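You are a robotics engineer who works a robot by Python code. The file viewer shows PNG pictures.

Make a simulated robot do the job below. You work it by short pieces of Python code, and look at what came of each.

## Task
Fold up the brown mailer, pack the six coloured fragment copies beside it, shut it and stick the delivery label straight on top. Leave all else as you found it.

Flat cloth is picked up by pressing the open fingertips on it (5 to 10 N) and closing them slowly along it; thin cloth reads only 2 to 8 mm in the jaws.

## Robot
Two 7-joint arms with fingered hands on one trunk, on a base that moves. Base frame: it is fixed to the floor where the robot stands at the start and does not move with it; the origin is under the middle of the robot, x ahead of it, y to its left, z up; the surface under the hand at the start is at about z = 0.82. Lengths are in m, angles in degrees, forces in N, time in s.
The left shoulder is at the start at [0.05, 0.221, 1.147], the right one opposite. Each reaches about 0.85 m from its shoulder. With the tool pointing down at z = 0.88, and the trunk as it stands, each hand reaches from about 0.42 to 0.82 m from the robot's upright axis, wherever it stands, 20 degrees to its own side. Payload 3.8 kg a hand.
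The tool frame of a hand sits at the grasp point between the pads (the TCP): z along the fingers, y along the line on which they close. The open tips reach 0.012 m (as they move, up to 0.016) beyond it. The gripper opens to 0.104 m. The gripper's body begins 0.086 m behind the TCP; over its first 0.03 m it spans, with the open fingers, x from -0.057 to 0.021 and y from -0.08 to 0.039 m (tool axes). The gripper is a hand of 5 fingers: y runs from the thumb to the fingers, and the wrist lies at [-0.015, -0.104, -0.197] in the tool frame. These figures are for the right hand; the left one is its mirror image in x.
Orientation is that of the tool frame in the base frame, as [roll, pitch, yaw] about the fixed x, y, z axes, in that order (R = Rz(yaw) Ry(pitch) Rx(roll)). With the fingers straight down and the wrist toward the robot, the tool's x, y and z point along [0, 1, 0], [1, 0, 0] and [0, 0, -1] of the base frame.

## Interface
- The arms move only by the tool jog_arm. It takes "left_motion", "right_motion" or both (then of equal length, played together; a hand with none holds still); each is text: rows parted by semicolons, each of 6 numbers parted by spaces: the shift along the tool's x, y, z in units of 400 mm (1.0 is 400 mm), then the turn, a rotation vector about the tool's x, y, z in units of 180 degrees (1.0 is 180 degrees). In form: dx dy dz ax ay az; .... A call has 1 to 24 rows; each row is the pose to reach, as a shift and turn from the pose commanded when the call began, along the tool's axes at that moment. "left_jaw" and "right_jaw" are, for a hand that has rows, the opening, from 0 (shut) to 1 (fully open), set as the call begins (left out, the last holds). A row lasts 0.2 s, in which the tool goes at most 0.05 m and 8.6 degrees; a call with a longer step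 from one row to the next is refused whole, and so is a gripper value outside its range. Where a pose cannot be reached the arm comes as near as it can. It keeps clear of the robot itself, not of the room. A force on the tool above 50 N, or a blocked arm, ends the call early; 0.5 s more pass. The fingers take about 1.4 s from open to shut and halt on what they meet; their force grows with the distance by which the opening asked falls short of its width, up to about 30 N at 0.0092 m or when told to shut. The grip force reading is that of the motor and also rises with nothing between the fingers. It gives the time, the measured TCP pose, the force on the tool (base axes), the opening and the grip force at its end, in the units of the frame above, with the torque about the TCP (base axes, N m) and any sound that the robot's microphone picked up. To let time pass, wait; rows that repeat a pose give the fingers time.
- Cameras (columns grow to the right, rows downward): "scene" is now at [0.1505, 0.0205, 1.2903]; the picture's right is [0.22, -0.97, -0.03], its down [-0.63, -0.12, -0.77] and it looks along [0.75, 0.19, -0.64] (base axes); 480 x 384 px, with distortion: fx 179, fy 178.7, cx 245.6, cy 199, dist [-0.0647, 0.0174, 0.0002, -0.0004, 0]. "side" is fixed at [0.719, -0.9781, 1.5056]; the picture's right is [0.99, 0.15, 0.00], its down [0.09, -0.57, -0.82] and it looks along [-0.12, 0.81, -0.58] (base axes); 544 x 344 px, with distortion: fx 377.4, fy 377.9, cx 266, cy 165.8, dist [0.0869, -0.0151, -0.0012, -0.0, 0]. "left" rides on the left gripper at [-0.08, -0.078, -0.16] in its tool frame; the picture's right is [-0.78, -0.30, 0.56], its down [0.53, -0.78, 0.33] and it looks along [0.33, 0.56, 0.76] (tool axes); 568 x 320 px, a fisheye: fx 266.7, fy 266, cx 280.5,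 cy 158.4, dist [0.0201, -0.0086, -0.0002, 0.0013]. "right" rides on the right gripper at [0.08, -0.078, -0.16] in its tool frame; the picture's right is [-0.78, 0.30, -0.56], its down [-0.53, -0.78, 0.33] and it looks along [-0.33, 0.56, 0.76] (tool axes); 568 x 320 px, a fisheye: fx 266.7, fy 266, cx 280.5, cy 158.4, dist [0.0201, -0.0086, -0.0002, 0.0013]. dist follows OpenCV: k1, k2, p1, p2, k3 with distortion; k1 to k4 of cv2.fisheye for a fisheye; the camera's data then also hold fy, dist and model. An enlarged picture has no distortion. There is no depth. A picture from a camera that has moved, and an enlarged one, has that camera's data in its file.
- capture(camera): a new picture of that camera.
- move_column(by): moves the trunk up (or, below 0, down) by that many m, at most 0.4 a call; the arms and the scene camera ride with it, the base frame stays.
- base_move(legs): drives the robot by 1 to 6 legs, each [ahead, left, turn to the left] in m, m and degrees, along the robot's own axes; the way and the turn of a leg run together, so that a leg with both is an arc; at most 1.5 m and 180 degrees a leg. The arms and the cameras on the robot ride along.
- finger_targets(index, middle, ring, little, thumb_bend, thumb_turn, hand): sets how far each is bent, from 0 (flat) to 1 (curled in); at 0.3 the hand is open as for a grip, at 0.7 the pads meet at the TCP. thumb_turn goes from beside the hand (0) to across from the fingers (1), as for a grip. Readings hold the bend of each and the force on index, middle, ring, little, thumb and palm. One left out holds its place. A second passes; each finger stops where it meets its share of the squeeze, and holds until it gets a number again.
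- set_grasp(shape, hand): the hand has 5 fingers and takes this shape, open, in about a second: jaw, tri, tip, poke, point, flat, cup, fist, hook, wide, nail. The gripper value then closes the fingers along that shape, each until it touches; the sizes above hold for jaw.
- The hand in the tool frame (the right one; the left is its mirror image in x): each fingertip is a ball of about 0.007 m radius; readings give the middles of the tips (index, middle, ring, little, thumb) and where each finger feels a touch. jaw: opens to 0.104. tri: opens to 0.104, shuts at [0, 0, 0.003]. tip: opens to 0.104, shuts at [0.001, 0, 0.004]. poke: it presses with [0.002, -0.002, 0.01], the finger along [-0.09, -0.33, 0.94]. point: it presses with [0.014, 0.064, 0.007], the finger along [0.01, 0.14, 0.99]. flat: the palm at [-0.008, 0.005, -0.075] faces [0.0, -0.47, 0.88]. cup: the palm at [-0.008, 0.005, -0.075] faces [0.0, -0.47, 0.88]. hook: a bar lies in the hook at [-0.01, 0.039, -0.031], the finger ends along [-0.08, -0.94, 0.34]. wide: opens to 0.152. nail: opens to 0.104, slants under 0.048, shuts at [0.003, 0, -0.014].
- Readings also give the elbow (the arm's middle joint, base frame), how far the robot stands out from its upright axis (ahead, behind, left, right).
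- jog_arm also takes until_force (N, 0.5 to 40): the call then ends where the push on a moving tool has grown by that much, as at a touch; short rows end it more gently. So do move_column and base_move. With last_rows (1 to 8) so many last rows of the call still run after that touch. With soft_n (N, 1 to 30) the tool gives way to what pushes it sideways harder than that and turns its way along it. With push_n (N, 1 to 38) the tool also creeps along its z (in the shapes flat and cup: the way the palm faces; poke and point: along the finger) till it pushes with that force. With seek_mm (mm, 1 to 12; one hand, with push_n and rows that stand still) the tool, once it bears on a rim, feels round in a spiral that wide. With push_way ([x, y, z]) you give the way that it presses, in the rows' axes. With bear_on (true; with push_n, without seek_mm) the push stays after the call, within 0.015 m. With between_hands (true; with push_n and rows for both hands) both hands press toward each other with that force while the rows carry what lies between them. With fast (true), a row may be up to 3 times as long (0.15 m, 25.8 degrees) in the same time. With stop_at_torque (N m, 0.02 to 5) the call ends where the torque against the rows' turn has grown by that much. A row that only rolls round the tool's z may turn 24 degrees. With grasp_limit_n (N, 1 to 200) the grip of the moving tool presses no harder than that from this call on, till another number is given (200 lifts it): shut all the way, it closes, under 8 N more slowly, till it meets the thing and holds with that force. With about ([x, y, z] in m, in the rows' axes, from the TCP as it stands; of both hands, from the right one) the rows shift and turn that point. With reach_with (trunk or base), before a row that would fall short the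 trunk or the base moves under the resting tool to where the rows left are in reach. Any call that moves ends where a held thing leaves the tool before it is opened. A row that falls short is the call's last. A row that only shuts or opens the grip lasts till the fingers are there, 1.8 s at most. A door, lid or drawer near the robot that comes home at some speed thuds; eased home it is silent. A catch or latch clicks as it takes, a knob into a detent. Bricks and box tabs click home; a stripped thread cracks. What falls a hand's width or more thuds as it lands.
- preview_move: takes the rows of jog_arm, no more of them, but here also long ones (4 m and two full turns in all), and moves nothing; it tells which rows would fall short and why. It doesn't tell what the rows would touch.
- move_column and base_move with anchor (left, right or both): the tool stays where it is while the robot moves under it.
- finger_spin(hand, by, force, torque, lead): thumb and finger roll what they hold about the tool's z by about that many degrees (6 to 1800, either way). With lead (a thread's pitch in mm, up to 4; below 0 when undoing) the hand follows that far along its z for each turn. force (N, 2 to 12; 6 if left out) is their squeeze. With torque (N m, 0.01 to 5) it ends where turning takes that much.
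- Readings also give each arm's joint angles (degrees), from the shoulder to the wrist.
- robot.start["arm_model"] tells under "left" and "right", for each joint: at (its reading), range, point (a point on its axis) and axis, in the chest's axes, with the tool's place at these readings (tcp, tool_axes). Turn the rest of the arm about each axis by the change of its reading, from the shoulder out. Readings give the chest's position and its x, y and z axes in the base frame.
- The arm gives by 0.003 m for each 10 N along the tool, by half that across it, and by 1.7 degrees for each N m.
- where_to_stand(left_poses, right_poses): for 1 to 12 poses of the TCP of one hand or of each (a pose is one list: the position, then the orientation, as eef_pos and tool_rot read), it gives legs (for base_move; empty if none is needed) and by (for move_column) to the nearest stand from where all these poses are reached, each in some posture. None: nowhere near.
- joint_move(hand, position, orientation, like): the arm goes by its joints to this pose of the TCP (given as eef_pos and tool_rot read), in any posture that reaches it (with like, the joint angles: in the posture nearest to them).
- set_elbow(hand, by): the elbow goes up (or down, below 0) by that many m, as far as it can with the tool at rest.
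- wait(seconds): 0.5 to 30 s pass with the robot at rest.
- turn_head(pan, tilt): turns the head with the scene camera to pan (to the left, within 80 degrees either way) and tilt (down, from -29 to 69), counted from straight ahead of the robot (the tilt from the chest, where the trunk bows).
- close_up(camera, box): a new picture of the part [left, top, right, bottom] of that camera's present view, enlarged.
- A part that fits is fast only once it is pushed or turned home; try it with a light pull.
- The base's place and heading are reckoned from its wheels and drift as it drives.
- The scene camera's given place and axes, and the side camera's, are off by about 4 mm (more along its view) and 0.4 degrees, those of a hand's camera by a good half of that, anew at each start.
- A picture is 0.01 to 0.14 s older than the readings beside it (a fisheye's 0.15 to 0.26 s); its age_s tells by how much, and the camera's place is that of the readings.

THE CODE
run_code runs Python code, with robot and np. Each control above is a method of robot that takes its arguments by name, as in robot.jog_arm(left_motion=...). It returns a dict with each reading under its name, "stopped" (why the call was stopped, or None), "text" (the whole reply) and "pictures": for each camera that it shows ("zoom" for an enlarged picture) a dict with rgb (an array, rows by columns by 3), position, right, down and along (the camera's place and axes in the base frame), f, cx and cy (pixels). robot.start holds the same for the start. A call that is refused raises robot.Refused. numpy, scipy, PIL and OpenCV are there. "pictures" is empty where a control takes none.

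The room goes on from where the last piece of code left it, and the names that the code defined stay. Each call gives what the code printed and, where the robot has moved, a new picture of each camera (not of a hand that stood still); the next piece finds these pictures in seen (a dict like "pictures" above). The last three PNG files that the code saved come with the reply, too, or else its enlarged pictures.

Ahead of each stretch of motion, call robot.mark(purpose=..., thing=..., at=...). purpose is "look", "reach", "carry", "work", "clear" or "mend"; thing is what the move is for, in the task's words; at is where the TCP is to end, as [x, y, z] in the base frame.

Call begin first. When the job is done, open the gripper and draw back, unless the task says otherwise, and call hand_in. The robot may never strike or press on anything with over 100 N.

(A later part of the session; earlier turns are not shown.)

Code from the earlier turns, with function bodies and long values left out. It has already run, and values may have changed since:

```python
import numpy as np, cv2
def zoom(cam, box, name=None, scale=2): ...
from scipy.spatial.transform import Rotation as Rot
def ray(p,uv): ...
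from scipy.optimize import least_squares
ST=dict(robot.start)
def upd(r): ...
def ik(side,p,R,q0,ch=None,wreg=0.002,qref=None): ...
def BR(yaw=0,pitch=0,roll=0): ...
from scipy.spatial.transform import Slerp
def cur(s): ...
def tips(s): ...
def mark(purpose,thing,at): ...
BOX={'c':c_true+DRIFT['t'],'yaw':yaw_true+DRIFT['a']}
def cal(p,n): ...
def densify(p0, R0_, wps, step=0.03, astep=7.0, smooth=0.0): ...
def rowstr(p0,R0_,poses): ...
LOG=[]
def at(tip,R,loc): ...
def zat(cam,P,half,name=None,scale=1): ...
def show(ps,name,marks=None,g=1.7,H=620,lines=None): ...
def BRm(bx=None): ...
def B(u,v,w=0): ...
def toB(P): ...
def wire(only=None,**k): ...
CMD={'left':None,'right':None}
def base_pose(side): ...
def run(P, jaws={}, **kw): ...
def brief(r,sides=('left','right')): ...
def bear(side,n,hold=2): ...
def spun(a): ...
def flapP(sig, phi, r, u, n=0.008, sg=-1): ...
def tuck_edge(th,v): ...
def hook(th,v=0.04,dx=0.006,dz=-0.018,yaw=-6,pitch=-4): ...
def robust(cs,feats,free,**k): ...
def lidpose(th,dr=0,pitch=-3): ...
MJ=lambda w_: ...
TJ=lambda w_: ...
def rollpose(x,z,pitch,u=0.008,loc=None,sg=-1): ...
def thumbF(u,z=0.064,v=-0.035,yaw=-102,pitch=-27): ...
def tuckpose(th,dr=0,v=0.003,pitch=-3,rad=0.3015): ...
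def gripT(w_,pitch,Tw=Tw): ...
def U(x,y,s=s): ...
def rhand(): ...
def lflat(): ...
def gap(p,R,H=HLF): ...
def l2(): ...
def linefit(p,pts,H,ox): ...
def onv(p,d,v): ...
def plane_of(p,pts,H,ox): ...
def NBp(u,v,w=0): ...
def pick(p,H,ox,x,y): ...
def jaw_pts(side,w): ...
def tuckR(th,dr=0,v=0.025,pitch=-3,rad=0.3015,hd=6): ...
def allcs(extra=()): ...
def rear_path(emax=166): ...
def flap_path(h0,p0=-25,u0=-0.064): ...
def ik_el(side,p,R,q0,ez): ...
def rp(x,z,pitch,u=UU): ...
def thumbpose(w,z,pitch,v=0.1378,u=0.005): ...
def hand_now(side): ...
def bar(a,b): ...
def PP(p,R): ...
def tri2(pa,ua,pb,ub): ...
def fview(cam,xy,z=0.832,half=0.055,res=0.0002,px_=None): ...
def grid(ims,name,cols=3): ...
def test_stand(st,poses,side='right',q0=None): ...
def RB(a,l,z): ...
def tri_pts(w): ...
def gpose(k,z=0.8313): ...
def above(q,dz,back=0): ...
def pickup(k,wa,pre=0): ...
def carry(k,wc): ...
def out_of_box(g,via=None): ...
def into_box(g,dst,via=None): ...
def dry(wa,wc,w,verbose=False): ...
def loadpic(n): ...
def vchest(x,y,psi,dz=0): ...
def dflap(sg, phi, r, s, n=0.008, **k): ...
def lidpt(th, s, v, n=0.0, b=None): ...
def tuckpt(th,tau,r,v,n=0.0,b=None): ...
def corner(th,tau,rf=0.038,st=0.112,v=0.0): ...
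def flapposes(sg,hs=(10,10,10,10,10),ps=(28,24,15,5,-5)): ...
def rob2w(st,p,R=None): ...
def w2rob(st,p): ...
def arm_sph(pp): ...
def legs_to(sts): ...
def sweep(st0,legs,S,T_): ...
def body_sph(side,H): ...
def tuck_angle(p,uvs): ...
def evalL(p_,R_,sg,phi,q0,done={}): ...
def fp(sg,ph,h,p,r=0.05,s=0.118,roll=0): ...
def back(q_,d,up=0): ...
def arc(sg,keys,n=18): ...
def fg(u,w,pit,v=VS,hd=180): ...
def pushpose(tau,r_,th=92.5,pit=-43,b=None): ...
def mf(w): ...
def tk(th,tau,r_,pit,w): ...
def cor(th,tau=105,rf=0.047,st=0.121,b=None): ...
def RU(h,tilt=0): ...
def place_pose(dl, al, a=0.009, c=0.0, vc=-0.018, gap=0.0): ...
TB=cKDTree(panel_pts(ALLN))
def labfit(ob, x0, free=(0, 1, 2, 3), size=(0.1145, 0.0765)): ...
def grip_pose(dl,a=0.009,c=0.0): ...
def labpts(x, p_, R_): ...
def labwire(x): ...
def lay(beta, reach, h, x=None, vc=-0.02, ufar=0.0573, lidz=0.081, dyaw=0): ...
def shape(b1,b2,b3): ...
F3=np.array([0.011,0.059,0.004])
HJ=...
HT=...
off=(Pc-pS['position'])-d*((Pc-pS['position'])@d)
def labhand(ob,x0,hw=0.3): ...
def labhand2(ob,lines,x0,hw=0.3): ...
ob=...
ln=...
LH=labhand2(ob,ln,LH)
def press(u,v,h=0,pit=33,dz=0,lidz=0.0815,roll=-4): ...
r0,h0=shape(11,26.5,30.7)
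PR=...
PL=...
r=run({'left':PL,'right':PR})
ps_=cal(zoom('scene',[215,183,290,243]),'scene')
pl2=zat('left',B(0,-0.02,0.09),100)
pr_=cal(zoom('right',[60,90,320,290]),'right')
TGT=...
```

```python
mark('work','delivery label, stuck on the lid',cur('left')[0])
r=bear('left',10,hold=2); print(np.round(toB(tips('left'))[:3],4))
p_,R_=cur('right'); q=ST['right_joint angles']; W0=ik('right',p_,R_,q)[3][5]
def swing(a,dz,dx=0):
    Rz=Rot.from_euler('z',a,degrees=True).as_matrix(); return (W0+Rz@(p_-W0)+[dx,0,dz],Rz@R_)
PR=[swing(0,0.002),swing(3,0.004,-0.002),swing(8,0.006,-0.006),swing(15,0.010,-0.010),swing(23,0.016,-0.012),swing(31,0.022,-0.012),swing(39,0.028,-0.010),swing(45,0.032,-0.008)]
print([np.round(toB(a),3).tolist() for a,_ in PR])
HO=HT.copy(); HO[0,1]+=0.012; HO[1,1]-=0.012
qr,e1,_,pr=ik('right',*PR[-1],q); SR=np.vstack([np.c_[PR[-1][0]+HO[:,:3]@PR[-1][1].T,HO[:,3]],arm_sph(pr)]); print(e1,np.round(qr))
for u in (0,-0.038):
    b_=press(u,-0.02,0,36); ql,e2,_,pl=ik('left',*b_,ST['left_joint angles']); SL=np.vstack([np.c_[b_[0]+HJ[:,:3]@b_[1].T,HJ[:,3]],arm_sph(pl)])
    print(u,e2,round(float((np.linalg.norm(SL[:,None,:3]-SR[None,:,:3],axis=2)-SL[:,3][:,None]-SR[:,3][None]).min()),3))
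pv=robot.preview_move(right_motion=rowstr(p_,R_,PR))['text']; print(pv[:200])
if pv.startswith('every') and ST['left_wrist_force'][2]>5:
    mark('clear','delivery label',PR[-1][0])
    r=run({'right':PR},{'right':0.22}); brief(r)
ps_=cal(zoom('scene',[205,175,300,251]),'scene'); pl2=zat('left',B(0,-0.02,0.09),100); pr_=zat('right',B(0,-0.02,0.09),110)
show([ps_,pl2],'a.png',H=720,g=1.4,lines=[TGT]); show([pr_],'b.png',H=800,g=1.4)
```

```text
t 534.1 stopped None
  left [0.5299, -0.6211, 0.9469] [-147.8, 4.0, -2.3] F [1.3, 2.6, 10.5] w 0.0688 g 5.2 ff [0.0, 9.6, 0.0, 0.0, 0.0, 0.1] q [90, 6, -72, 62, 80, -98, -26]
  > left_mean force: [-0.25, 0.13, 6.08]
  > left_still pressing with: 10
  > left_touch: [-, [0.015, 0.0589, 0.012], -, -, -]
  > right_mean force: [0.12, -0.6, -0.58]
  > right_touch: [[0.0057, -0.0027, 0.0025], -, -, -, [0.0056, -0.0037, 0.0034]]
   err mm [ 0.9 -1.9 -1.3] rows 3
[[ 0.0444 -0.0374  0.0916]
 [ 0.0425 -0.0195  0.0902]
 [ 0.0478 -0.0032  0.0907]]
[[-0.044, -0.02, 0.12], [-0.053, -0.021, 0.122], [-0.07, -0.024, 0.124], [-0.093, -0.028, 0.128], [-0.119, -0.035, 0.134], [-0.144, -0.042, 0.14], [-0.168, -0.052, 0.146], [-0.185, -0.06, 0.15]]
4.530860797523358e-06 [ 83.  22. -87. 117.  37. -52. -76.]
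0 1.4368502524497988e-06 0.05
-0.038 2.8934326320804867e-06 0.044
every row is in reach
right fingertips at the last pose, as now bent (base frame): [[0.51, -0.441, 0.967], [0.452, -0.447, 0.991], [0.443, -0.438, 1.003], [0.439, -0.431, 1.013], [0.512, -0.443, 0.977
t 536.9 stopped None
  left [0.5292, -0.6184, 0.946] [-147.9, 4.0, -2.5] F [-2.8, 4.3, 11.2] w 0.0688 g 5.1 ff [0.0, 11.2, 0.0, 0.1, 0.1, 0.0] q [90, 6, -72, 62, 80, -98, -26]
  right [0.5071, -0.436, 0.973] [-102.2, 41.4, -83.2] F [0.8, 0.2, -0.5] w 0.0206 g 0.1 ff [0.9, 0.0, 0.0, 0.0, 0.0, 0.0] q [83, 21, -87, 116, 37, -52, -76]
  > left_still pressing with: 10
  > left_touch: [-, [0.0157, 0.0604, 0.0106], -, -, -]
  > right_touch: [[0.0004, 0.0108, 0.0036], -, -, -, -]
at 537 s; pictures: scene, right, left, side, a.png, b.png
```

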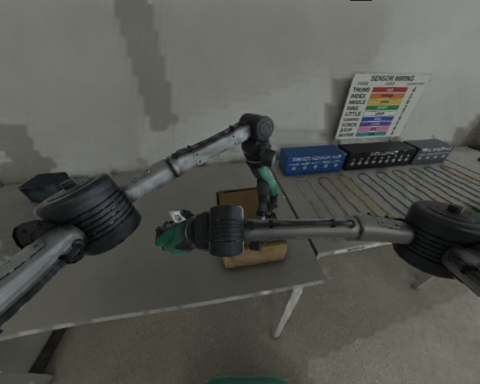

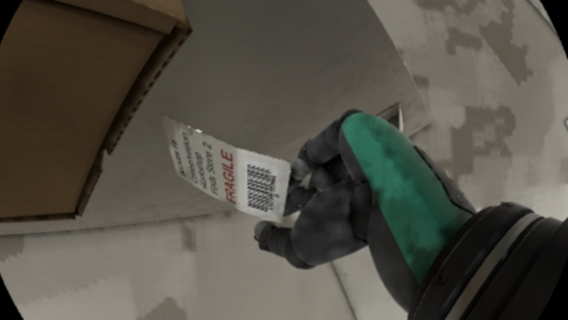

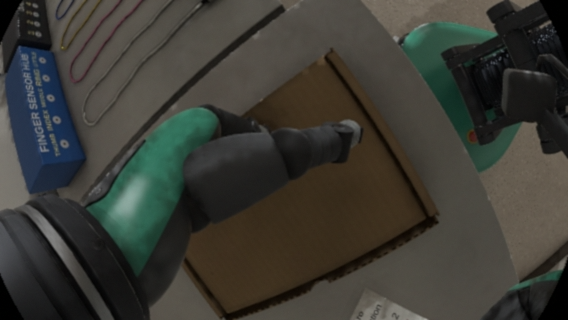

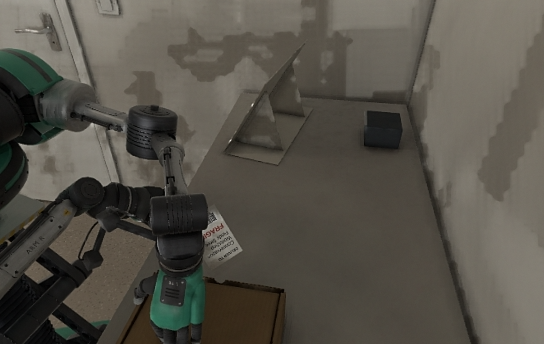

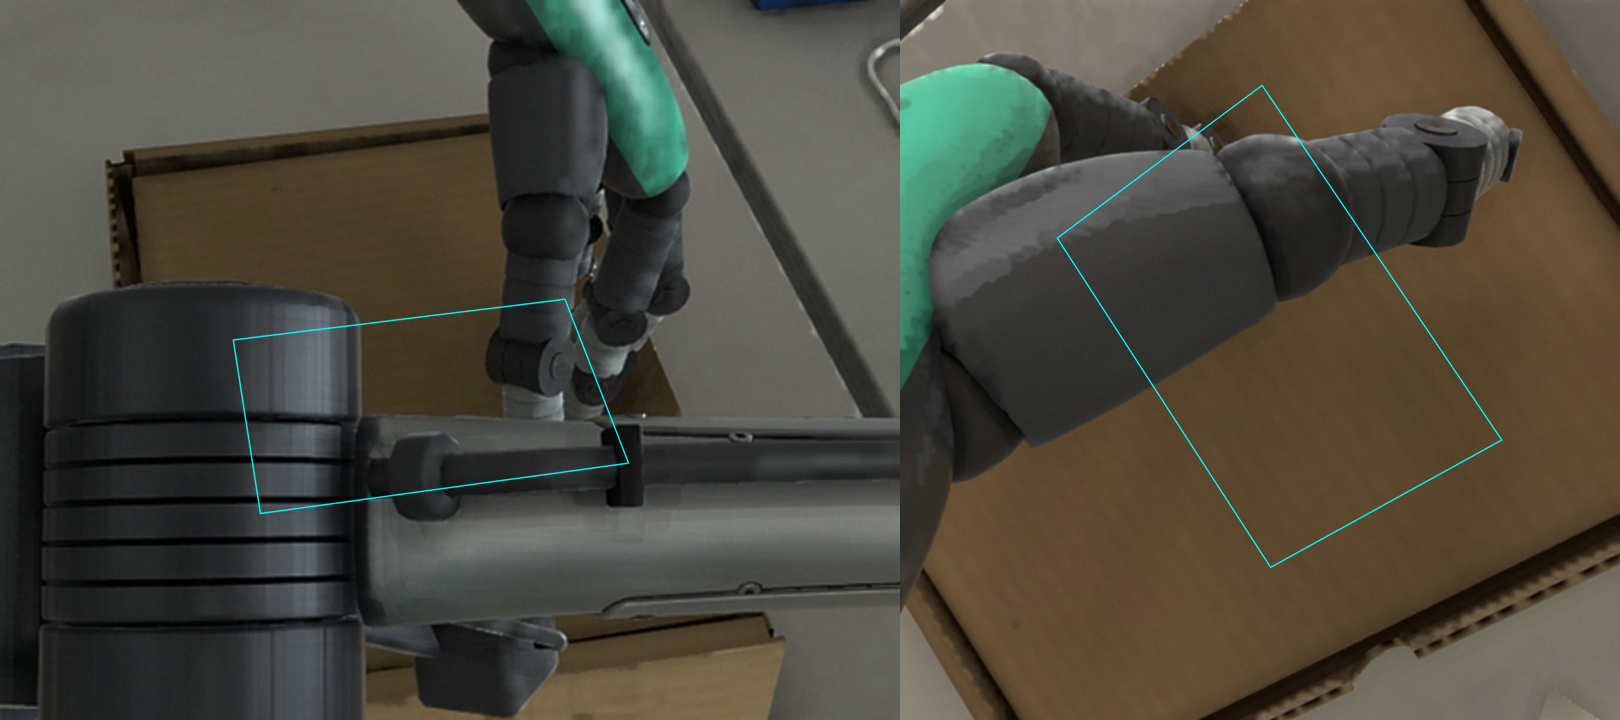

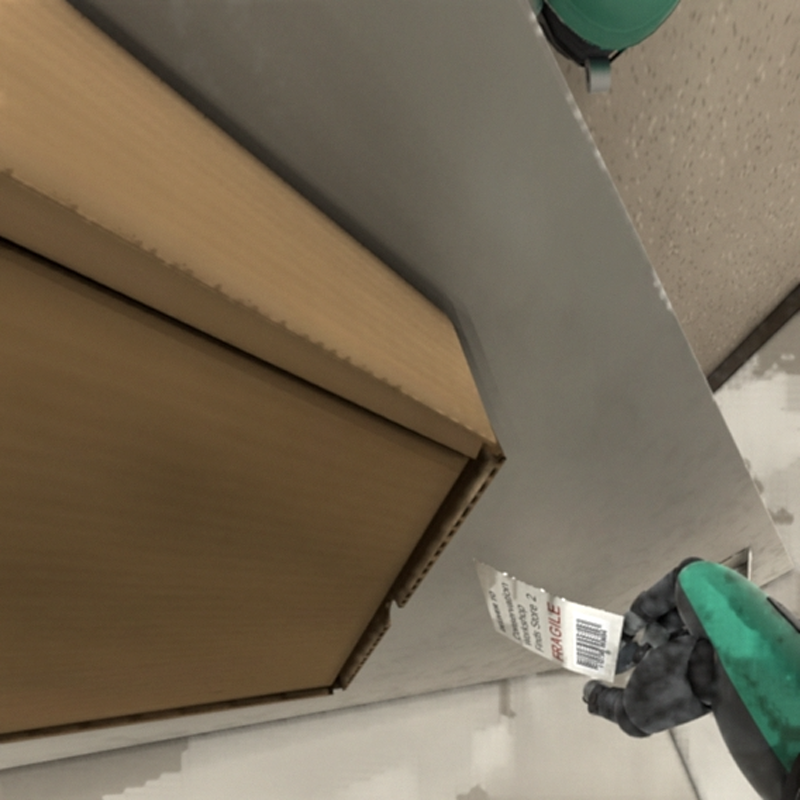

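```python
print(LOG[-1][:1800])
pr_=cal(zoom('right',[150,100,320,250]),'right'); pS=cal(zoom('side',[175,190,275,275]),'side'); pS['position']=pS['position']+off; ps_=cal(zoom('scene',[150,195,210,243]),'scene'); pl2=cal(zoom('left',[340,260,460,320]),'left')
show([pr_,pS],'a.png',H=720,g=1.5); show([ps_,pl2],'b.png',H=600,g=1.5)
```

```text
time_s: 536.9
left_eef_pos: [0.5292, -0.6184, 0.946]
left_tool_rot: [-147.9, 4.0, -2.5]
left_wrist_force: [-2.8, 4.3, 11.2]
left_still pressing with: 10
left_wrist_torque: [-0.33, -0.03, -0.05]
left_width: 0.0688
left_grasp_force: 5.1
left_shape: fingers
left_bend: [0.3, 0.3, 0.27, 0.3, 0.84, 0.21]
left_finger forces: [0.0, 11.2, 0.0, 0.1, 0.1, 0.0]
left_fingertips: [[-0.0064, 0.0582, 0.0031], [0.0107, 0.0588, 0.0026], [0.0261, 0.0654, -0.0027], [0.0448, 0.0567, -0.019], [-0.0657, 0.0061, -0.0225]]
left_touch: [-, [0.0157, 0.0604, 0.0106], -, -, -]
left_joint angles: [89.7, 5.7, -72.3, 62.3, 80.4, -98.2, -25.5]
left_elbow: [0.4004, -0.353, 1.1151]
right_eef_pos: [0.5071, -0.436, 0.973]
right_tool_rot: [-102.2, 41.4, -83.2]
right_wrist_force: [0.8, 0.2, -0.5]
right_wrist_torque: [0.0, 0.0, 0.0]
right_width: 0.0206
right_grasp_force: 0.1
right_shape: tip
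right_bend: [0.62, 0.93, 0.95, 0.96, 0.61, 1.0]
right_finger forces: [0.9, 0.0, 0.0, 0.0, 0.0, 0.0]
right_fingertips: [[0.0004, 0.0172, 0.004], [-0.0089, -0.0037, -0.0476], [-0.0253, -0.0064, -0.0549], [-0.0356, -0.0081, -0.0619], [0.0002, -0.0196, 0.0029]]
right_touch: [[0.0004, 0.0108, 0.0036], -, -, -, -]
right_joint angles: [83.1, 21.4, -87.0, 116.4, 36.8, -52.3, -76.1]
right_elbow: [0.2706, -0.8607, 1.0776]
right joints allow a turn about the tool's z of: [120.0, -60.0]
trunk travel left (down, up): [-0.225, 0.231]
robot x, y, heading: [0.0207, -0.4976, -12.3]
stands out: [0.608, 0.362, 0.355, 0.353]
chest position: [0.0298, -0.4993, 1.1515]
chest axes: [[0.968, -0.2083, -0.1399], [0.2103, 0.9776, -0.0007], [0.1369, -0.0288, 0.9902]]
head pan, tilt: [-0.1, 31.9]
at 537 s; pictures: a.png, b.png
```

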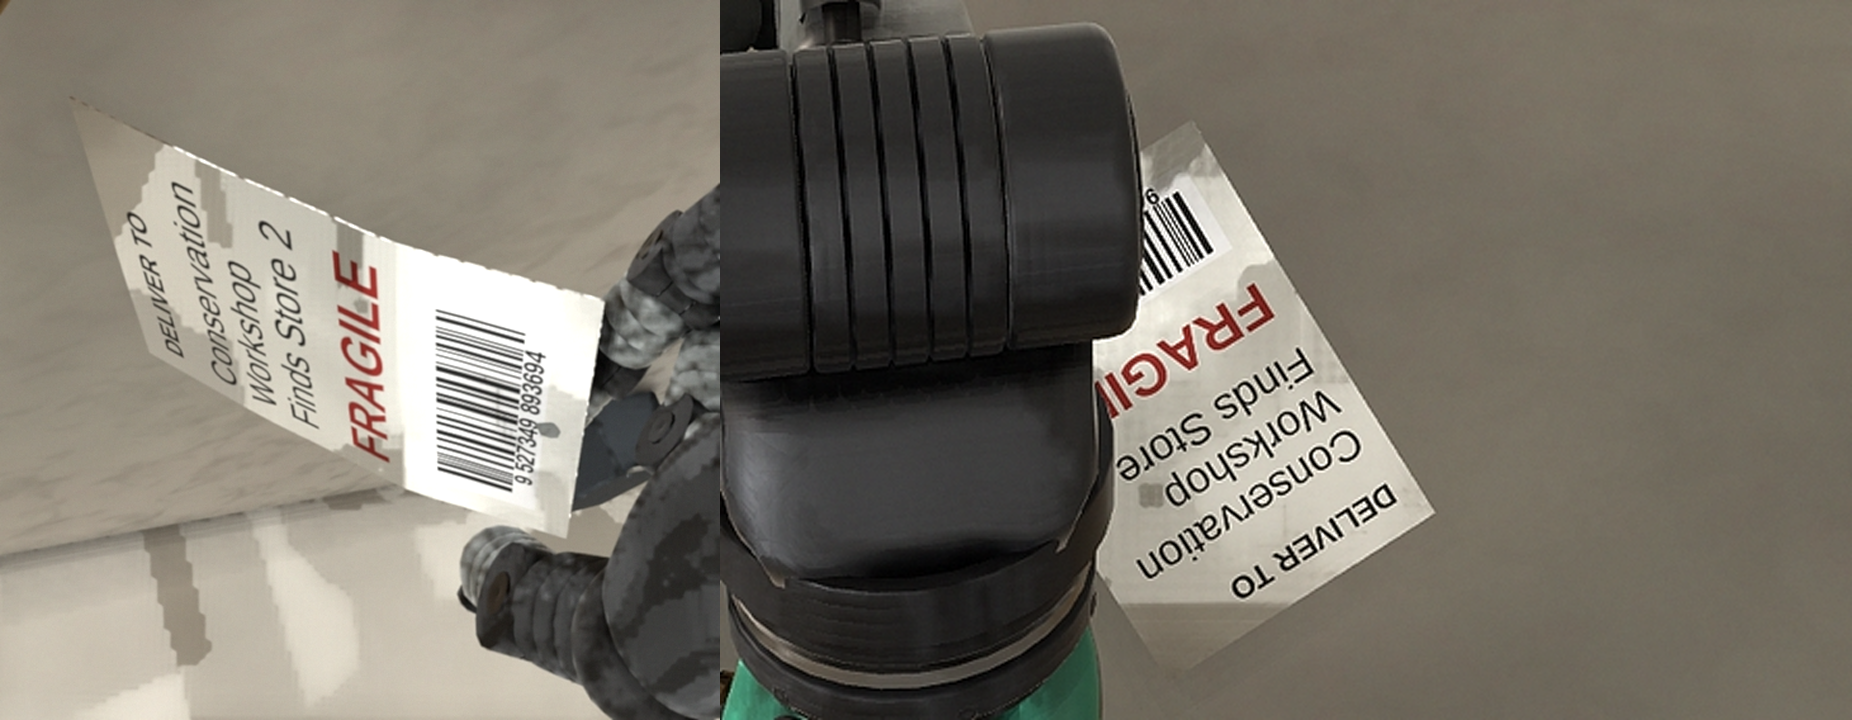

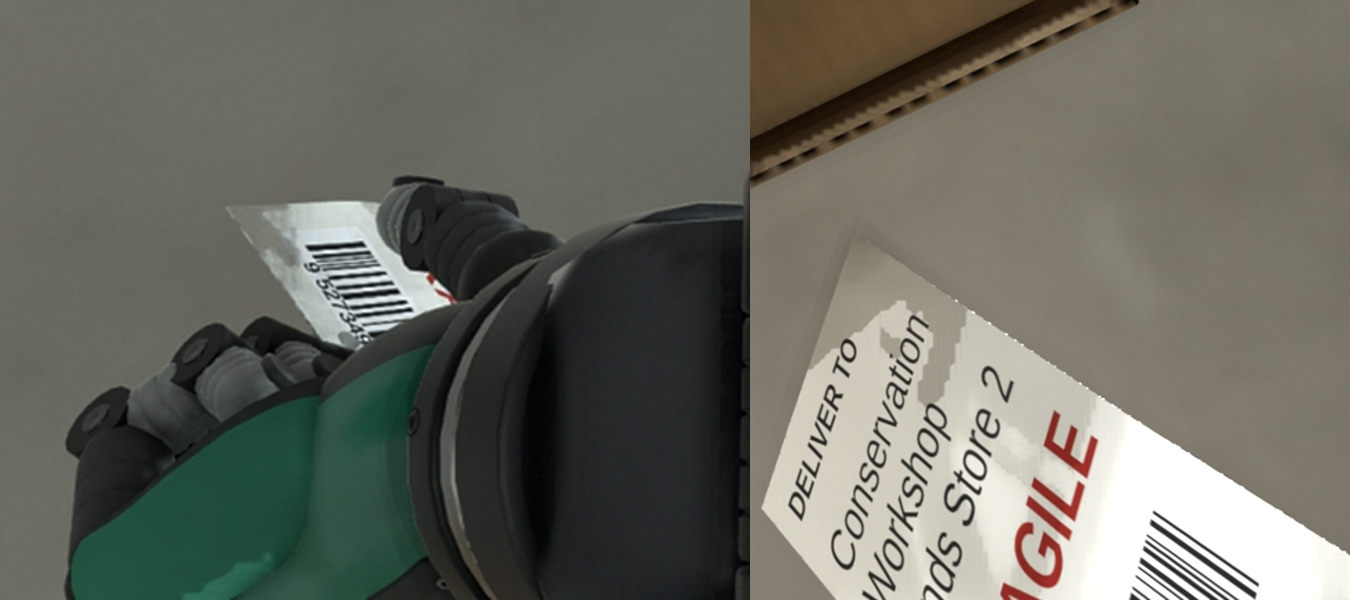

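```python
def labhand3(ob,lines,x0,hw=0.3):
    p_,R_=cur('right'); T=tips('right')
    cams=list(dict.fromkeys([id(o[0]) for o in ob]))
    def f(x):
        C,E=labpts(x[:8],p_,R_); o=[]
        for p,uv,k,w in ob: j=8+3*cams.index(id(p)); o+=list(np.cross(C[k]-p['position']-x[j:j+3],ray(p,uv)[0])*1000*w)
        for p,uv,(k1,k2),w in lines:
            j=8+3*cams.index(id(p)); n=np.cross(C[k2]-C[k1],ray(p,uv)[0]); o.append((C[k1]-p['position']-x[j:j+3])@n/np.linalg.norm(n)*1000*w)
        return np.r_[o,((T[0]-C['R0'])@E[:,2]+0.0065)*400,(x[7]-x[6]/4)*hw,x[8:]*250]
    s=least_squares(f,np.r_[x0,np.zeros(3*len(cams))],x_scale=[.001]*3+[1]*5+[.001]*3*len(cams)); C,E=labpts(s.x[:8],p_,R_)
    print(np.round(s.x[:3],4),np.round(s.x[3:8],1),'rms',np.round(np.sqrt((s.fun**2).mean()),2),'cam',np.round(s.x[8:]*1000,1),'tip in label',np.round((T[0]-(C['R0']+C['L0'])/2)@E,4))
    print('near strip in box frame (roll,pitch,yaw)',np.round((BRm().inv()*Rot.from_matrix(E)).as_euler('xyz',degrees=True),1),{k:np.round(toB(v),4).tolist() for k,v in C.items() if k[1] in '03'}); return s.x[:8]
ob=[(pr_,pick(pr_,720,0,*uv),k_,w_) for uv,k_,w_ in (((70,97),'R3',1),((150,352),'L3',1),((603,299),'R0',1),((567,537),'L0',1),((385,237),'R1',.4),((405,487),'L1',.4))]+[(pS,pick(pS,720,720,*uv),k_,.6) for uv,k_ in (((1194,121),'L0'),((1434,513),'L3'))]+[(ps_,pick(ps_,600,0,225,207),'L0',.7)]+[(pl2,pick(pl2,600,750,*uv),k_,1) for uv,k_ in (((859,229),'R3'),((762,509),'L3'))]
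LH=labhand3(ob,[(pl2,pick(pl2,600,750,1340,548),('R0','R1'),1)],np.array([-0.006,0.011,0,0,0,0,12,3.]))
show([pr_,pS],'a.png',H=640,g=1.5,lines=labwire(LH))
```

```text
[-0.0064  0.0105 -0.003 ] [10.3 -1.  -1.5 11.1  2.9] rms 0.33 cam [-2.6 -1.1 -0.9  3.5  1.3  0.3  1.4  1.4  2.2 -2.6 -0.4 -2.8] tip in label [ 0.0094  0.0009 -0.0072]
near strip in box frame (roll,pitch,yaw) [27.6 38.8 53.3] {'R0': [-0.1768, -0.0954, 0.134], 'L0': [-0.2179, -0.037, 0.1616], 'R3': [-0.136, -0.0277, 0.052], 'L3': [-0.1771, 0.0306, 0.0796]}
at 537 s; pictures: a.png
```

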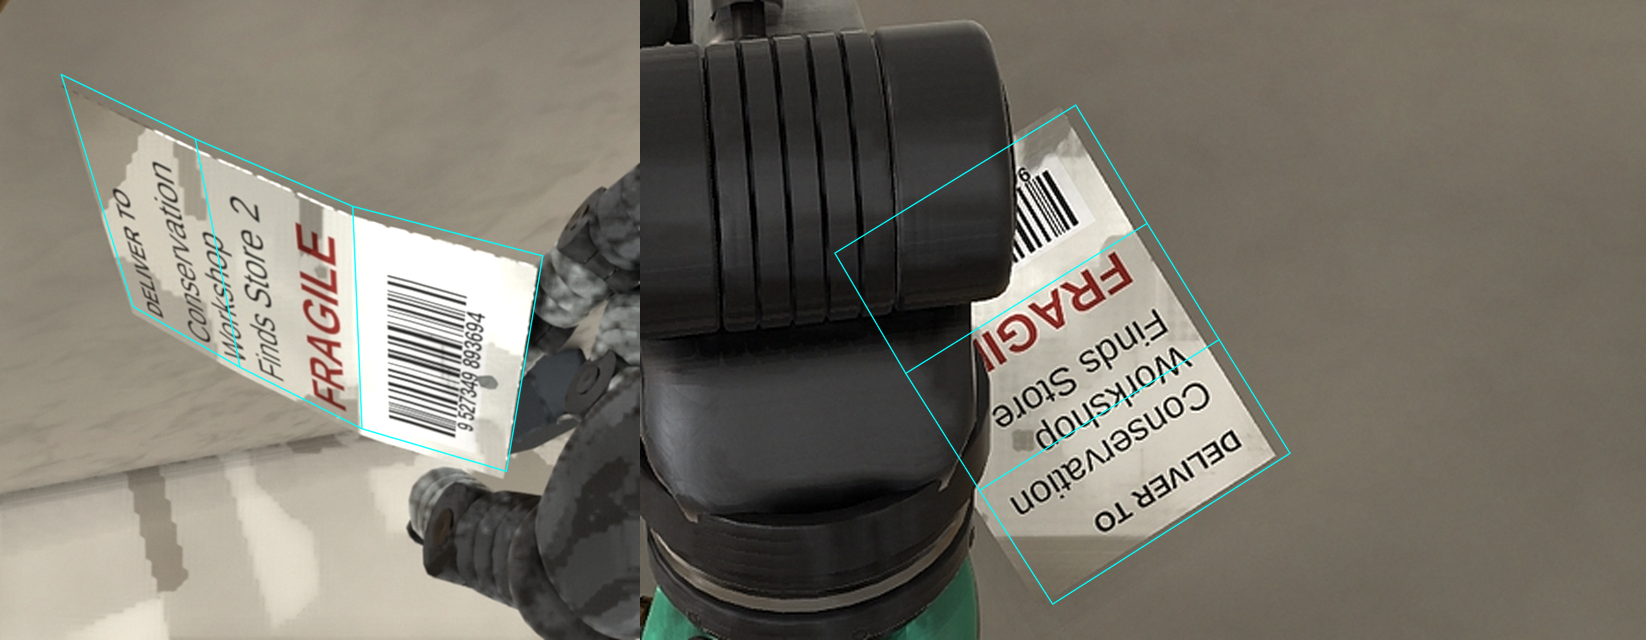

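```python
LH[6:8]=[12,3]
HO=HT.copy(); HO[0,1]+=0.010; HO[1,1]-=0.011; HO[2,1]+=0.005; HO[3,1]-=0.005
for b1,b2 in ((30,25),(30,12),(36,8),(42,0),(46,0)):
    f_=lay(b1,*shape(b1,b2,0),lidz=0.0815); P=toB(f_[0]+HO[:,:3]@f_[1].T); q,e,_,pp=ik('right',*f_,np.array([77,21,-86,113,16,-84,-46.]))
    print(b1,b2,np.round((P[:,2]-HO[:,3]-0.0815)[[0,2,5,11,12]],3),round(e,4),np.round(q).astype(int).tolist())
r0,h0=shape(32,43.5,46.5); hov=lay(32,r0,h0+0.014,lidz=0.0815); p_,R_=cur('right')
sl=Slerp([0,1],Rot.from_matrix([R_,hov[1]]))
w=[(p_+(hov[0]-p_)*0.12+[0,0,0.028],sl(0.25).as_matrix()),(p_+(hov[0]-p_)*0.55+[0,0,0.028],sl(0.68).as_matrix()),hov]
PR=densify(p_,R_,w,0.022,5.5,0.7); hovL=press(0.052,-0.016,0,33,dz=0.088); PL=densify(*base_pose('left'),[hovL],0.024)
PLf=PL+[PL[-1]]*(len(PR)-len(PL)); qr=ST['right_joint angles']; ql=ST['left_joint angles']; out=[]
for a,b_ in zip(PR,PLf):
    qr,e1,_,pr=ik('right',*a,qr); ql,e2,_,pl=ik('left',*b_,ql); C,_=labpts(LH,*a); CP=np.array(list(C.values())); CP=np.vstack([CP,(CP[::2]+CP[1::2])/2])
    SR=np.vstack([np.c_[a[0]+HO[:,:3]@a[1].T,HO[:,3]],arm_sph(pr),np.c_[CP,np.full(12,0.003)]]); SL=np.vstack([np.c_[b_[0]+HJ[:,:3]@b_[1].T,HJ[:,3]],arm_sph(pl)])
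    out.append((round(float((np.linalg.norm(SL[:,None,:3]-SR[None,:,:3],axis=2)-SL[:,3][:,None]-SR[:,3][None]).min()),3),round(float(TB.query(CP)[0].min()),3)))
pv=robot.preview_move(left_motion=rowstr(*base_pose('left'),PLf),right_motion=rowstr(p_,R_,PR))['text']; print(len(PR),out,pv[:200])
```

```text
30 25 [0.014 0.014 0.033 0.022 0.031] 0.0 [81, 18, -78, 105, 44, -90, -69]
30 12 [0.006 0.006 0.025 0.014 0.023] 0.0 [81, 18, -79, 104, 43, -90, -68]
36 8 [0.005 0.008 0.028 0.017 0.028] 0.0 [79, 21, -77, 107, 45, -85, -67]
42 0 [0.003 0.008 0.029 0.017 0.03 ] 0.0 [78, 25, -76, 109, 46, -80, -66]
46 0 [0.004 0.011 0.032 0.021 0.034] 0.0 [77, 27, -74, 110, 48, -76, -65]
10 [(0.023, 0.033), (0.016, 0.016), (0.014, 0.008), (0.016, 0.015), (0.015, 0.02), (0.01, 0.023), (0.007, 0.021), (0.005, 0.019), (0.003, 0.016), (0.004, 0.014)] every row is in reach
left fingertips at the last pose, as now bent (base frame): [[0.523, -0.678, 1.003], [0.54, -0.678, 1.001], [0.556, -0.686, 1.003], [0.574, -0.691, 1.018], [0.468, -0.646, 1.058]
at 537 s; pictures: scene, side
```

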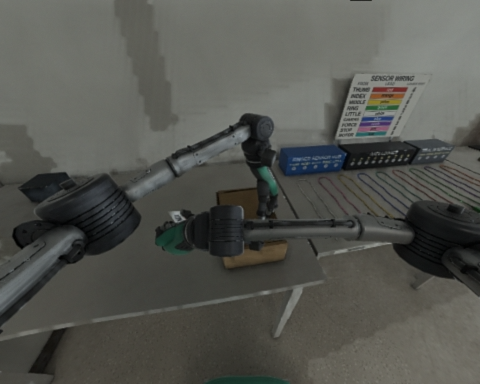

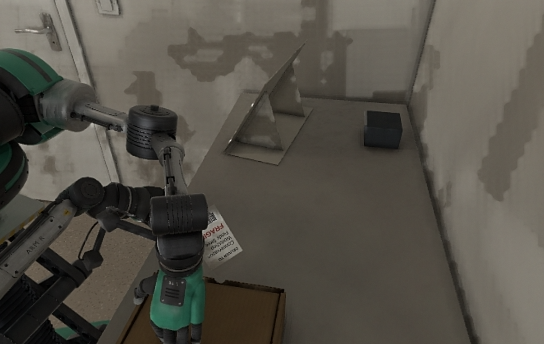

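```python
def gap2(a,b_,qr=None,ql=None):
    qr,e1,_,pr=ik('right',*a,ST['right_joint angles'] if qr is None else qr); ql,e2,_,pl=ik('left',*b_,ST['left_joint angles'] if ql is None else ql)
    SR=np.vstack([np.c_[a[0]+HO[:,:3]@a[1].T,HO[:,3]],arm_sph(pr)]); SL=np.vstack([np.c_[b_[0]+HJ[:,:3]@b_[1].T,HJ[:,3]],arm_sph(pl)])
    D=np.linalg.norm(SL[:,None,:3]-SR[None,:,:3],axis=2)-SL[:,3][:,None]-SR[:,3][None]; i,j=np.unravel_index(D.argmin(),D.shape)
    return round(float(D.min()),3),int(i),int(j),round(max(e1,e2),4)
print(len(HJ),len(HO),'now',gap2(cur('right'),cur('left')))
for b1 in (16,22,28,32):
    r0,h0=shape(b1,b1+13,b1+16); hv=lay(b1,r0,h0+0.014,lidz=0.0815); out=[]
    for hl in (press(0.052,-0.016,0,33,dz=0.075),press(0.06,0.02,-10,33,dz=0.075,roll=-12),press(0.06,0.0,-25,28,dz=0.075,roll=-4)): out.append(gap2(hv,hl))
    print('hover',b1,round(h0,3),out)
for b1,b2 in ((22,25),(26,20),(30,14),(36,8),(42,0)):
    f_=lay(b1,*shape(b1,b2,0),lidz=0.0815); P=toB(f_[0]+HO[:,:3]@f_[1].T)
    print('final',b1,b2,np.round((P[:,2]-HO[:,3]-0.0815)[[0,2]],3),[gap2(f_,hl) for hl in (press(0.036,-0.02,0,33),press(0.036,-0.02,0,33,roll=-12),press(0.036,-0.02,-25,28))])
```

```text
17 14 now (0.034, 17, 7, np.float64(0.0))
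hover 16 0.049 [(-0.021, 21, 9, np.float64(0.0)), (-0.033, 17, 9, np.float64(0.0207)), (-0.027, 21, 9, np.float64(0.0))]
hover 22 0.06 [(-0.016, 23, 9, np.float64(0.0)), (-0.039, 21, 9, np.float64(0.0207)), (-0.026, 21, 9, np.float64(0.0))]
hover 28 0.069 [(-0.008, 23, 9, np.float64(0.0)), (-0.039, 21, 9, np.float64(0.0207)), (-0.012, 21, 9, np.float64(0.0))]
hover 32 0.076 [(0.002, 25, 9, np.float64(0.0)), (-0.03, 21, 9, np.float64(0.0207)), (-0.007, 13, 3, np.float64(0.0))]
final 22 25 [0.01  0.007] [(-0.015, 23, 9, np.float64(0.0)), (-0.014, 21, 9, np.float64(0.0)), (-0.009, 23, 9, np.float64(0.0))]
final 26 20 [0.009 0.008] [(-0.008, 23, 9, np.float64(0.0)), (-0.008, 23, 9, np.float64(0.0)), (-0.002, 14, 3, np.float64(0.0))]
final 30 14 [0.007 0.007] [(-0.0, 25, 9, np.float64(0.0)), (-0.001, 23, 9, np.float64(0.0)), (-0.003, 14, 3, np.float64(0.0))]
final 36 8 [0.005 0.008] [(0.003, 15, 4, np.float64(0.0)), (0.007, 14, 4, np.float64(0.0)), (-0.007, 14, 4, np.float64(0.0))]
final 42 0 [0.003 0.008] [(-0.009, 12, 9, np.float64(0.0)), (-0.002, 14, 4, np.float64(0.0)), (-0.012, 14, 4, np.float64(0.0))]
at 537 s; pictures: none, as the robot has not moved
```

```python
def sphR(a):
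    qr,e1,_,pr=ik('right',*a,np.array([80,20,-78,106,44,-88,-68.])); return np.vstack([np.c_[a[0]+HO[:,:3]@a[1].T,HO[:,3]],arm_sph(pr)])
def gapL(SR,b_,ez):
    ql,e2,el=ik_el('left',*b_,np.array(ST['left_joint angles'],float),ez); pl=ik('left',*b_,ql)[3]
    SL=np.vstack([np.c_[b_[0]+HJ[:,:3]@b_[1].T,HJ[:,3]],arm_sph(pl)]); D=np.linalg.norm(SL[:,None,:3]-SR[None,:,:3],axis=2)-SL[:,3][:,None]-SR[:,3][None]
    i,j=np.unravel_index(D.argmin(),D.shape); return round(float(D.min()),3),int(i),int(j),round(float(e2),4),round(float(el[2]),2)
for b1,b2 in ((26,20),(34,10)):
    SRf=sphR(lay(b1,*shape(b1,b2,0),lidz=0.0815)); res=[]
    for h in (-20,0,20,40):
        for pit in (30,42,52):
            for ro in (-20,-4):
                for ez in (1.11,1.22):
                    g=gapL(SRf,press(0.040,-0.02,h,pit,roll=ro),ez)
                    if g[3]<0.001: res.append((g,h,pit,ro,ez))
    res.sort(reverse=True); print(b1,b2); [print('  ',x) for x in res[:7]]
```

```text
26 20
   ((0.038, 16, 4, 0.0, 1.22), 40, 30, -20, 1.22)
   ((0.029, 25, 9, 0.0, 1.11), 40, 30, -20, 1.11)
   ((0.027, 15, 4, 0.0, 1.22), 20, 30, -20, 1.22)
   ((0.017, 25, 9, 0.0, 1.22), 20, 30, -4, 1.22)
   ((0.017, 23, 9, 0.0, 1.11), 20, 30, -20, 1.11)
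   ((0.016, 23, 9, 0.0, 1.22), 40, 42, -20, 1.22)
   ((0.014, 15, 4, 0.0, 1.22), 0, 30, -4, 1.22)
34 10
   ((0.028, 15, 4, 0.0, 1.22), 40, 30, -20, 1.22)
   ((0.028, 15, 4, 0.0, 1.11), 40, 30, -20, 1.11)
   ((0.026, 23, 9, 0.0, 1.22), 40, 42, -20, 1.22)
   ((0.018, 15, 4, 0.0, 1.22), 20, 30, -20, 1.22)
   ((0.018, 15, 4, 0.0, 1.11), 20, 30, -20, 1.11)
   ((0.017, 12, 26, 0.0, 1.22), 20, 30, -4, 1.22)
   ((0.016, 27, 9, 0.0, 1.22), 40, 30, -4, 1.22)
at 537 s; pictures: none, as the robot has not moved
```

```python
r0,h0=shape(26,39,42); hov=lay(26,r0,h0+0.013,lidz=0.0815); p_,R_=cur('right')
sl=Slerp([0,1],Rot.from_matrix([R_,hov[1]]))
w=[(p_+(hov[0]-p_)*0.10+[0,0,0.03],sl(0.28).as_matrix()),(p_+(hov[0]-p_)*0.5+[0,0,0.034],sl(0.72).as_matrix()),hov]
PR=densify(p_,R_,w,0.022,5.0,0.7)
best=[]
for u,v,dz,ro,pit in ((0.066,-0.015,0.06,-20,30),(0.075,-0.015,0.055,-14,26),(0.07,-0.02,0.055,-14,34),(0.08,-0.02,0.05,-16,30)):
    hl=press(u,v,42,pit,dz=dz,roll=ro); g=gap2(hov,hl); print(u,v,dz,ro,pit,g); best.append((g[0] if g[3]<0.001 else -1,hl))
hovL=max(best,key=lambda x:x[0])[1]
bl=base_pose('left'); PL=densify(*bl,[(bl[0]+[0,0,0.022],bl[1],0.022),hovL],0.02,7,0.6)
n=max(len(PL),len(PR)); PLf=PL+[PL[-1]]*(n-len(PL)); PR=PR+[PR[-1]]*(n-len(PR)); out=[]
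for a,b_ in zip(PR,PLf):
    C,_=labpts(LH,*a); CP=np.array(list(C.values())); CP=np.vstack([CP,(CP[::2]+CP[1::2])/2]); PLs=b_[0]+HJ[:,:3]@b_[1].T
    out.append((gap2(a,b_)[0],round(float(TB.query(CP)[0].min()),3),round(float((np.linalg.norm(PLs[:,None]-CP[None],axis=2)-HJ[:,3][:,None]).min()),3)))
pv=robot.preview_move(left_motion=rowstr(*bl,PLf),right_motion=rowstr(p_,R_,PR))['text']; print(len(PR),out,pv[:200])
o_=np.array(out)
if pv.startswith('every') and o_[:,0].min()>0.002 and o_[:,1].min()>0.011 and o_[:,2].min()>0.012:
    mark('mend','delivery label, brought back over the lid',hov[0])
    r=run({'left':PLf,'right':PR}); brief(r); print(ST['left_elbow'],np.round((cur('right')[0]-hov[0])*1000,1),np.round((cur('left')[0]-hovL[0])*1000,1))
    ps_=cal(zoom('scene',[215,183,290,243]),'scene'); pl2=zat('left',B(0,-0.02,0.11),85); pr_=cal(zoom('right',[130,80,330,260]),'right')
    show([ps_,pl2],'a.png',H=720,g=1.4,lines=labwire(LH)); show([pr_],'b.png',H=800,g=1.4,lines=labwire(LH))
```

```text
0.066 -0.015 0.06 -20 30 (0.019, 25, 9, np.float64(0.0))
0.075 -0.015 0.055 -14 26 (0.001, 25, 9, np.float64(0.0))
0.07 -0.02 0.055 -14 34 (-0.004, 23, 9, np.float64(0.0))
0.08 -0.02 0.05 -16 30 (-0.0, 25, 9, np.float64(0.0))
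11 [(0.023, 0.036, 0.156), (0.013, 0.023, 0.155), (0.007, 0.011, 0.147), (0.005, 0.017, 0.133), (0.005, 0.022, 0.119), (0.006, 0.027, 0.102), (0.005, 0.03, 0.084), (0.013, 0.027, 0.067), (0.02, 0.023, 0.053), (0.022, 0.018, 0.043), (0.019, 0.014, 0.03)] every row is in reach
left fingertips at the last pose, as now bent (base frame): [[0.528, -0.702, 0.979], [0.54, -0.692, 0.973], [0.557, -0.686, 0.971], [0.576, -0.675, 0.981], [0.477, -0.703, 1.046]
at 537 s; pictures: scene, side
```

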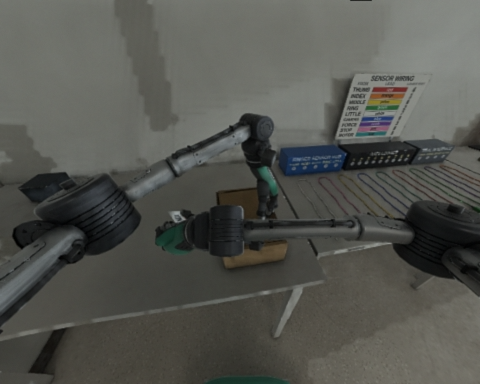

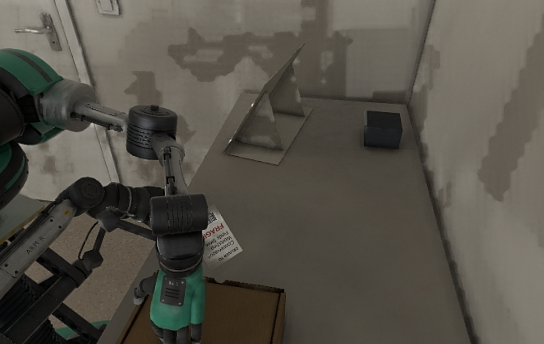

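```python
w=[(p_+[0,0.004,0.034],sl(0.16).as_matrix()),(p_+(hov[0]-p_)*0.38+[0,0,0.036],sl(0.60).as_matrix()),hov]
PR=[(p_,R_)]*2+densify(p_,R_,w,0.024,5.5,0.7)
PL=densify(*bl,[(bl[0]+[0,0,0.022],bl[1],0.022),hovL],0.024,8.2,0.6)
n=max(len(PL),len(PR)); PLf=PL+[PL[-1]]*(n-len(PL)); PR=PR+[PR[-1]]*(n-len(PR)); out=[]
for a,b_ in zip(PR,PLf):
    C,_=labpts(LH,*a); CP=np.array(list(C.values())); CP=np.vstack([CP,(CP[::2]+CP[1::2])/2]); PLs=b_[0]+HJ[:,:3]@b_[1].T
    out.append((gap2(a,b_)[0],round(float(TB.query(CP)[0].min()),3),round(float((np.linalg.norm(PLs[:,None]-CP[None],axis=2)-HJ[:,3][:,None]).min()),3)))
pv=robot.preview_move(left_motion=rowstr(*bl,PLf),right_motion=rowstr(p_,R_,PR))['text']; print(len(PR),out,pv[:100])
o_=np.array(out)
if pv.startswith('every') and o_[:,0].min()>0.002 and o_[:,1].min()>0.012 and o_[:,2].min()>0.012:
    mark('mend','delivery label, brought back over the lid',hov[0])
    r=run({'left':PLf,'right':PR}); brief(r); print(ST['left_elbow'],np.round((cur('right')[0]-hov[0])*1000,1),np.round((cur('left')[0]-hovL[0])*1000,1))
    ps_=cal(zoom('scene',[215,183,290,243]),'scene'); pl2=zat('left',B(0,-0.02,0.11),85); pr_=cal(zoom('right',[130,80,330,260]),'right')
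    show([ps_,pl2],'a.png',H=720,g=1.4,lines=labwire(LH)); show([pr_],'b.png',H=800,g=1.4,lines=labwire(LH))
```

```text
12 [(0.035, 0.049, 0.169), (0.035, 0.049, 0.183), (0.01, 0.043, 0.184), (0.002, 0.03, 0.173), (0.009, 0.016, 0.155), (0.009, 0.022, 0.138), (0.01, 0.026, 0.12), (0.013, 0.026, 0.098), (0.017, 0.023, 0.077), (0.022, 0.02, 0.059), (0.024, 0.017, 0.045), (0.019, 0.014, 0.03)] every row is in reach
left fingertips at the last pose, as now bent (base frame): [[0.528, -0.702, 0
at 537 s; pictures: scene, side
```

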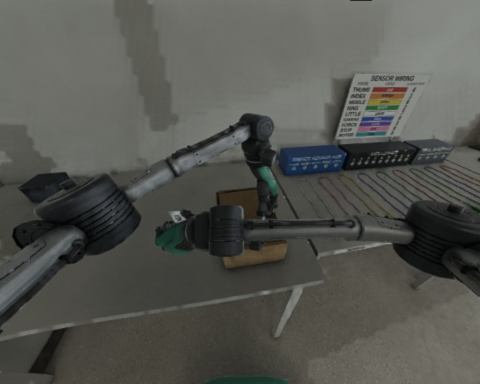

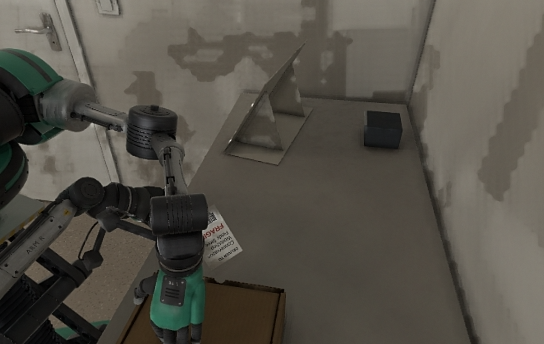

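```python
mark('mend','delivery label, room for the right hand',cur('left')[0])
r=upd(robot.set_elbow(hand='left',by=0.08)); brief(r); print(ST['left_elbow']); CMD['left']=None; CMD['right']=None
bl=base_pose('left'); p_,R_=cur('right')
PR=[(p_,R_)]*1+densify(p_,R_,w,0.024,5.5,0.7); PL=densify(*bl,[(bl[0]+[0,0,0.022],bl[1],0.022),hovL],0.024,8.2,0.6)
n=max(len(PL),len(PR)); PLf=PL+[PL[-1]]*(n-len(PL)); PR=PR+[PR[-1]]*(n-len(PR)); out=[]
for a,b_ in zip(PR,PLf):
    C,_=labpts(LH,*a); CP=np.array(list(C.values())); CP=np.vstack([CP,(CP[::2]+CP[1::2])/2]); PLs=b_[0]+HJ[:,:3]@b_[1].T
    out.append((gap2(a,b_)[0],round(float(TB.query(CP)[0].min()),3),round(float((np.linalg.norm(PLs[:,None]-CP[None],axis=2)-HJ[:,3][:,None]).min()),3)))
pv=robot.preview_move(left_motion=rowstr(*bl,PLf),right_motion=rowstr(p_,R_,PR))['text']; print(len(PR),out,pv[:100])
o_=np.array(out)
if pv.startswith('every') and o_[:,0].min()>0.002 and o_[:,1].min()>0.012 and o_[:,2].min()>0.012 and ST['right_finger forces'][0]>0.4:
    mark('mend','delivery label, brought back over the lid',hov[0])
    r=run({'left':PLf,'right':PR}); brief(r); print(ST['left_elbow'],np.round((cur('right')[0]-hov[0])*1000,1),np.round((cur('left')[0]-hovL[0])*1000,1))
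ps_=cal(zoom('scene',[215,183,290,243]),'scene'); pl2=zat('left',B(0,-0.02,0.11),85); pr_=cal(zoom('right',[130,80,330,260]),'right')
show([ps_,pl2],'a.png',H=720,g=1.4,lines=labwire(LH)); show([pr_],'b.png',H=800,g=1.4,lines=labwire(LH))
```

```text
t 538.5 stopped None
  left [0.5294, -0.62, 0.9454] [-147.9, 4.0, -2.4] F [0.2, 4.2, 10.3] w 0.0688 g 5.4 ff [0.0, 11.0, 0.1, 0.1, 0.0, 0.1] q [108, 6, -103, 62, 110, -82, -27]
  right [0.508, -0.4349, 0.9735] [-102.2, 41.4, -83.2] F [-0.6, -0.3, 0.1] w 0.0227 g 0.0 ff [1.0, 0.0, 0.0, 0.0, 0.0, 0.0] q [83, 21, -87, 116, 37, -52, -76]
  > left_touch: [-, [0.0151, 0.0611, 0.0105], -, -, -]
  > right_touch: [[-0.0004, 0.0133, 0.004], -, -, -, -]
[0.4017, -0.3524, 1.1921]
11 [(0.064, 0.05, 0.172), (0.056, 0.043, 0.175), (0.044, 0.03, 0.169), (0.042, 0.015, 0.153), (0.04, 0.022, 0.136), (0.039, 0.026, 0.118), (0.039, 0.026, 0.097), (0.037, 0.023, 0.076), (0.035, 0.02, 0.059), (0.033, 0.017, 0.045), (0.03, 0.014, 0.03)] every row is in reach
left fingertips at the last pose, as now bent (base frame): [[0.529, -0.7, 0.9
t 542.5 stopped None
  left [0.5088, -0.6503, 1.0086] [-149.0, 19.5, 39.4] F [-0.1, -0.1, -0.5] w 0.0688 g 0.1 ff [0.0, 0.0, 0.1, 0.1, 0.0, 0.0] q [111, 10, -100, 60, 123, -80, 10]
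  right [0.54, -0.6051, 0.9877] [-113.7, 16.8, -127.1] F [-0.6, 0.1, -0.1] w 0.0222 g 0.0 ff [0.8, 0.0, 0.1, 0.0, 0.0, 0.0] q [95, 20, -85, 106, 55, -90, -66]
  > right_touch: [[0.0, 0.0143, 0.0034], -, -, -, -]
[0.4013, -0.3293, 1.2038] [-0.4 -4.4 -1.5] [-1.4  2.1  2.7]
at 543 s; pictures: scene, right, left, side, a.png, b.png
```

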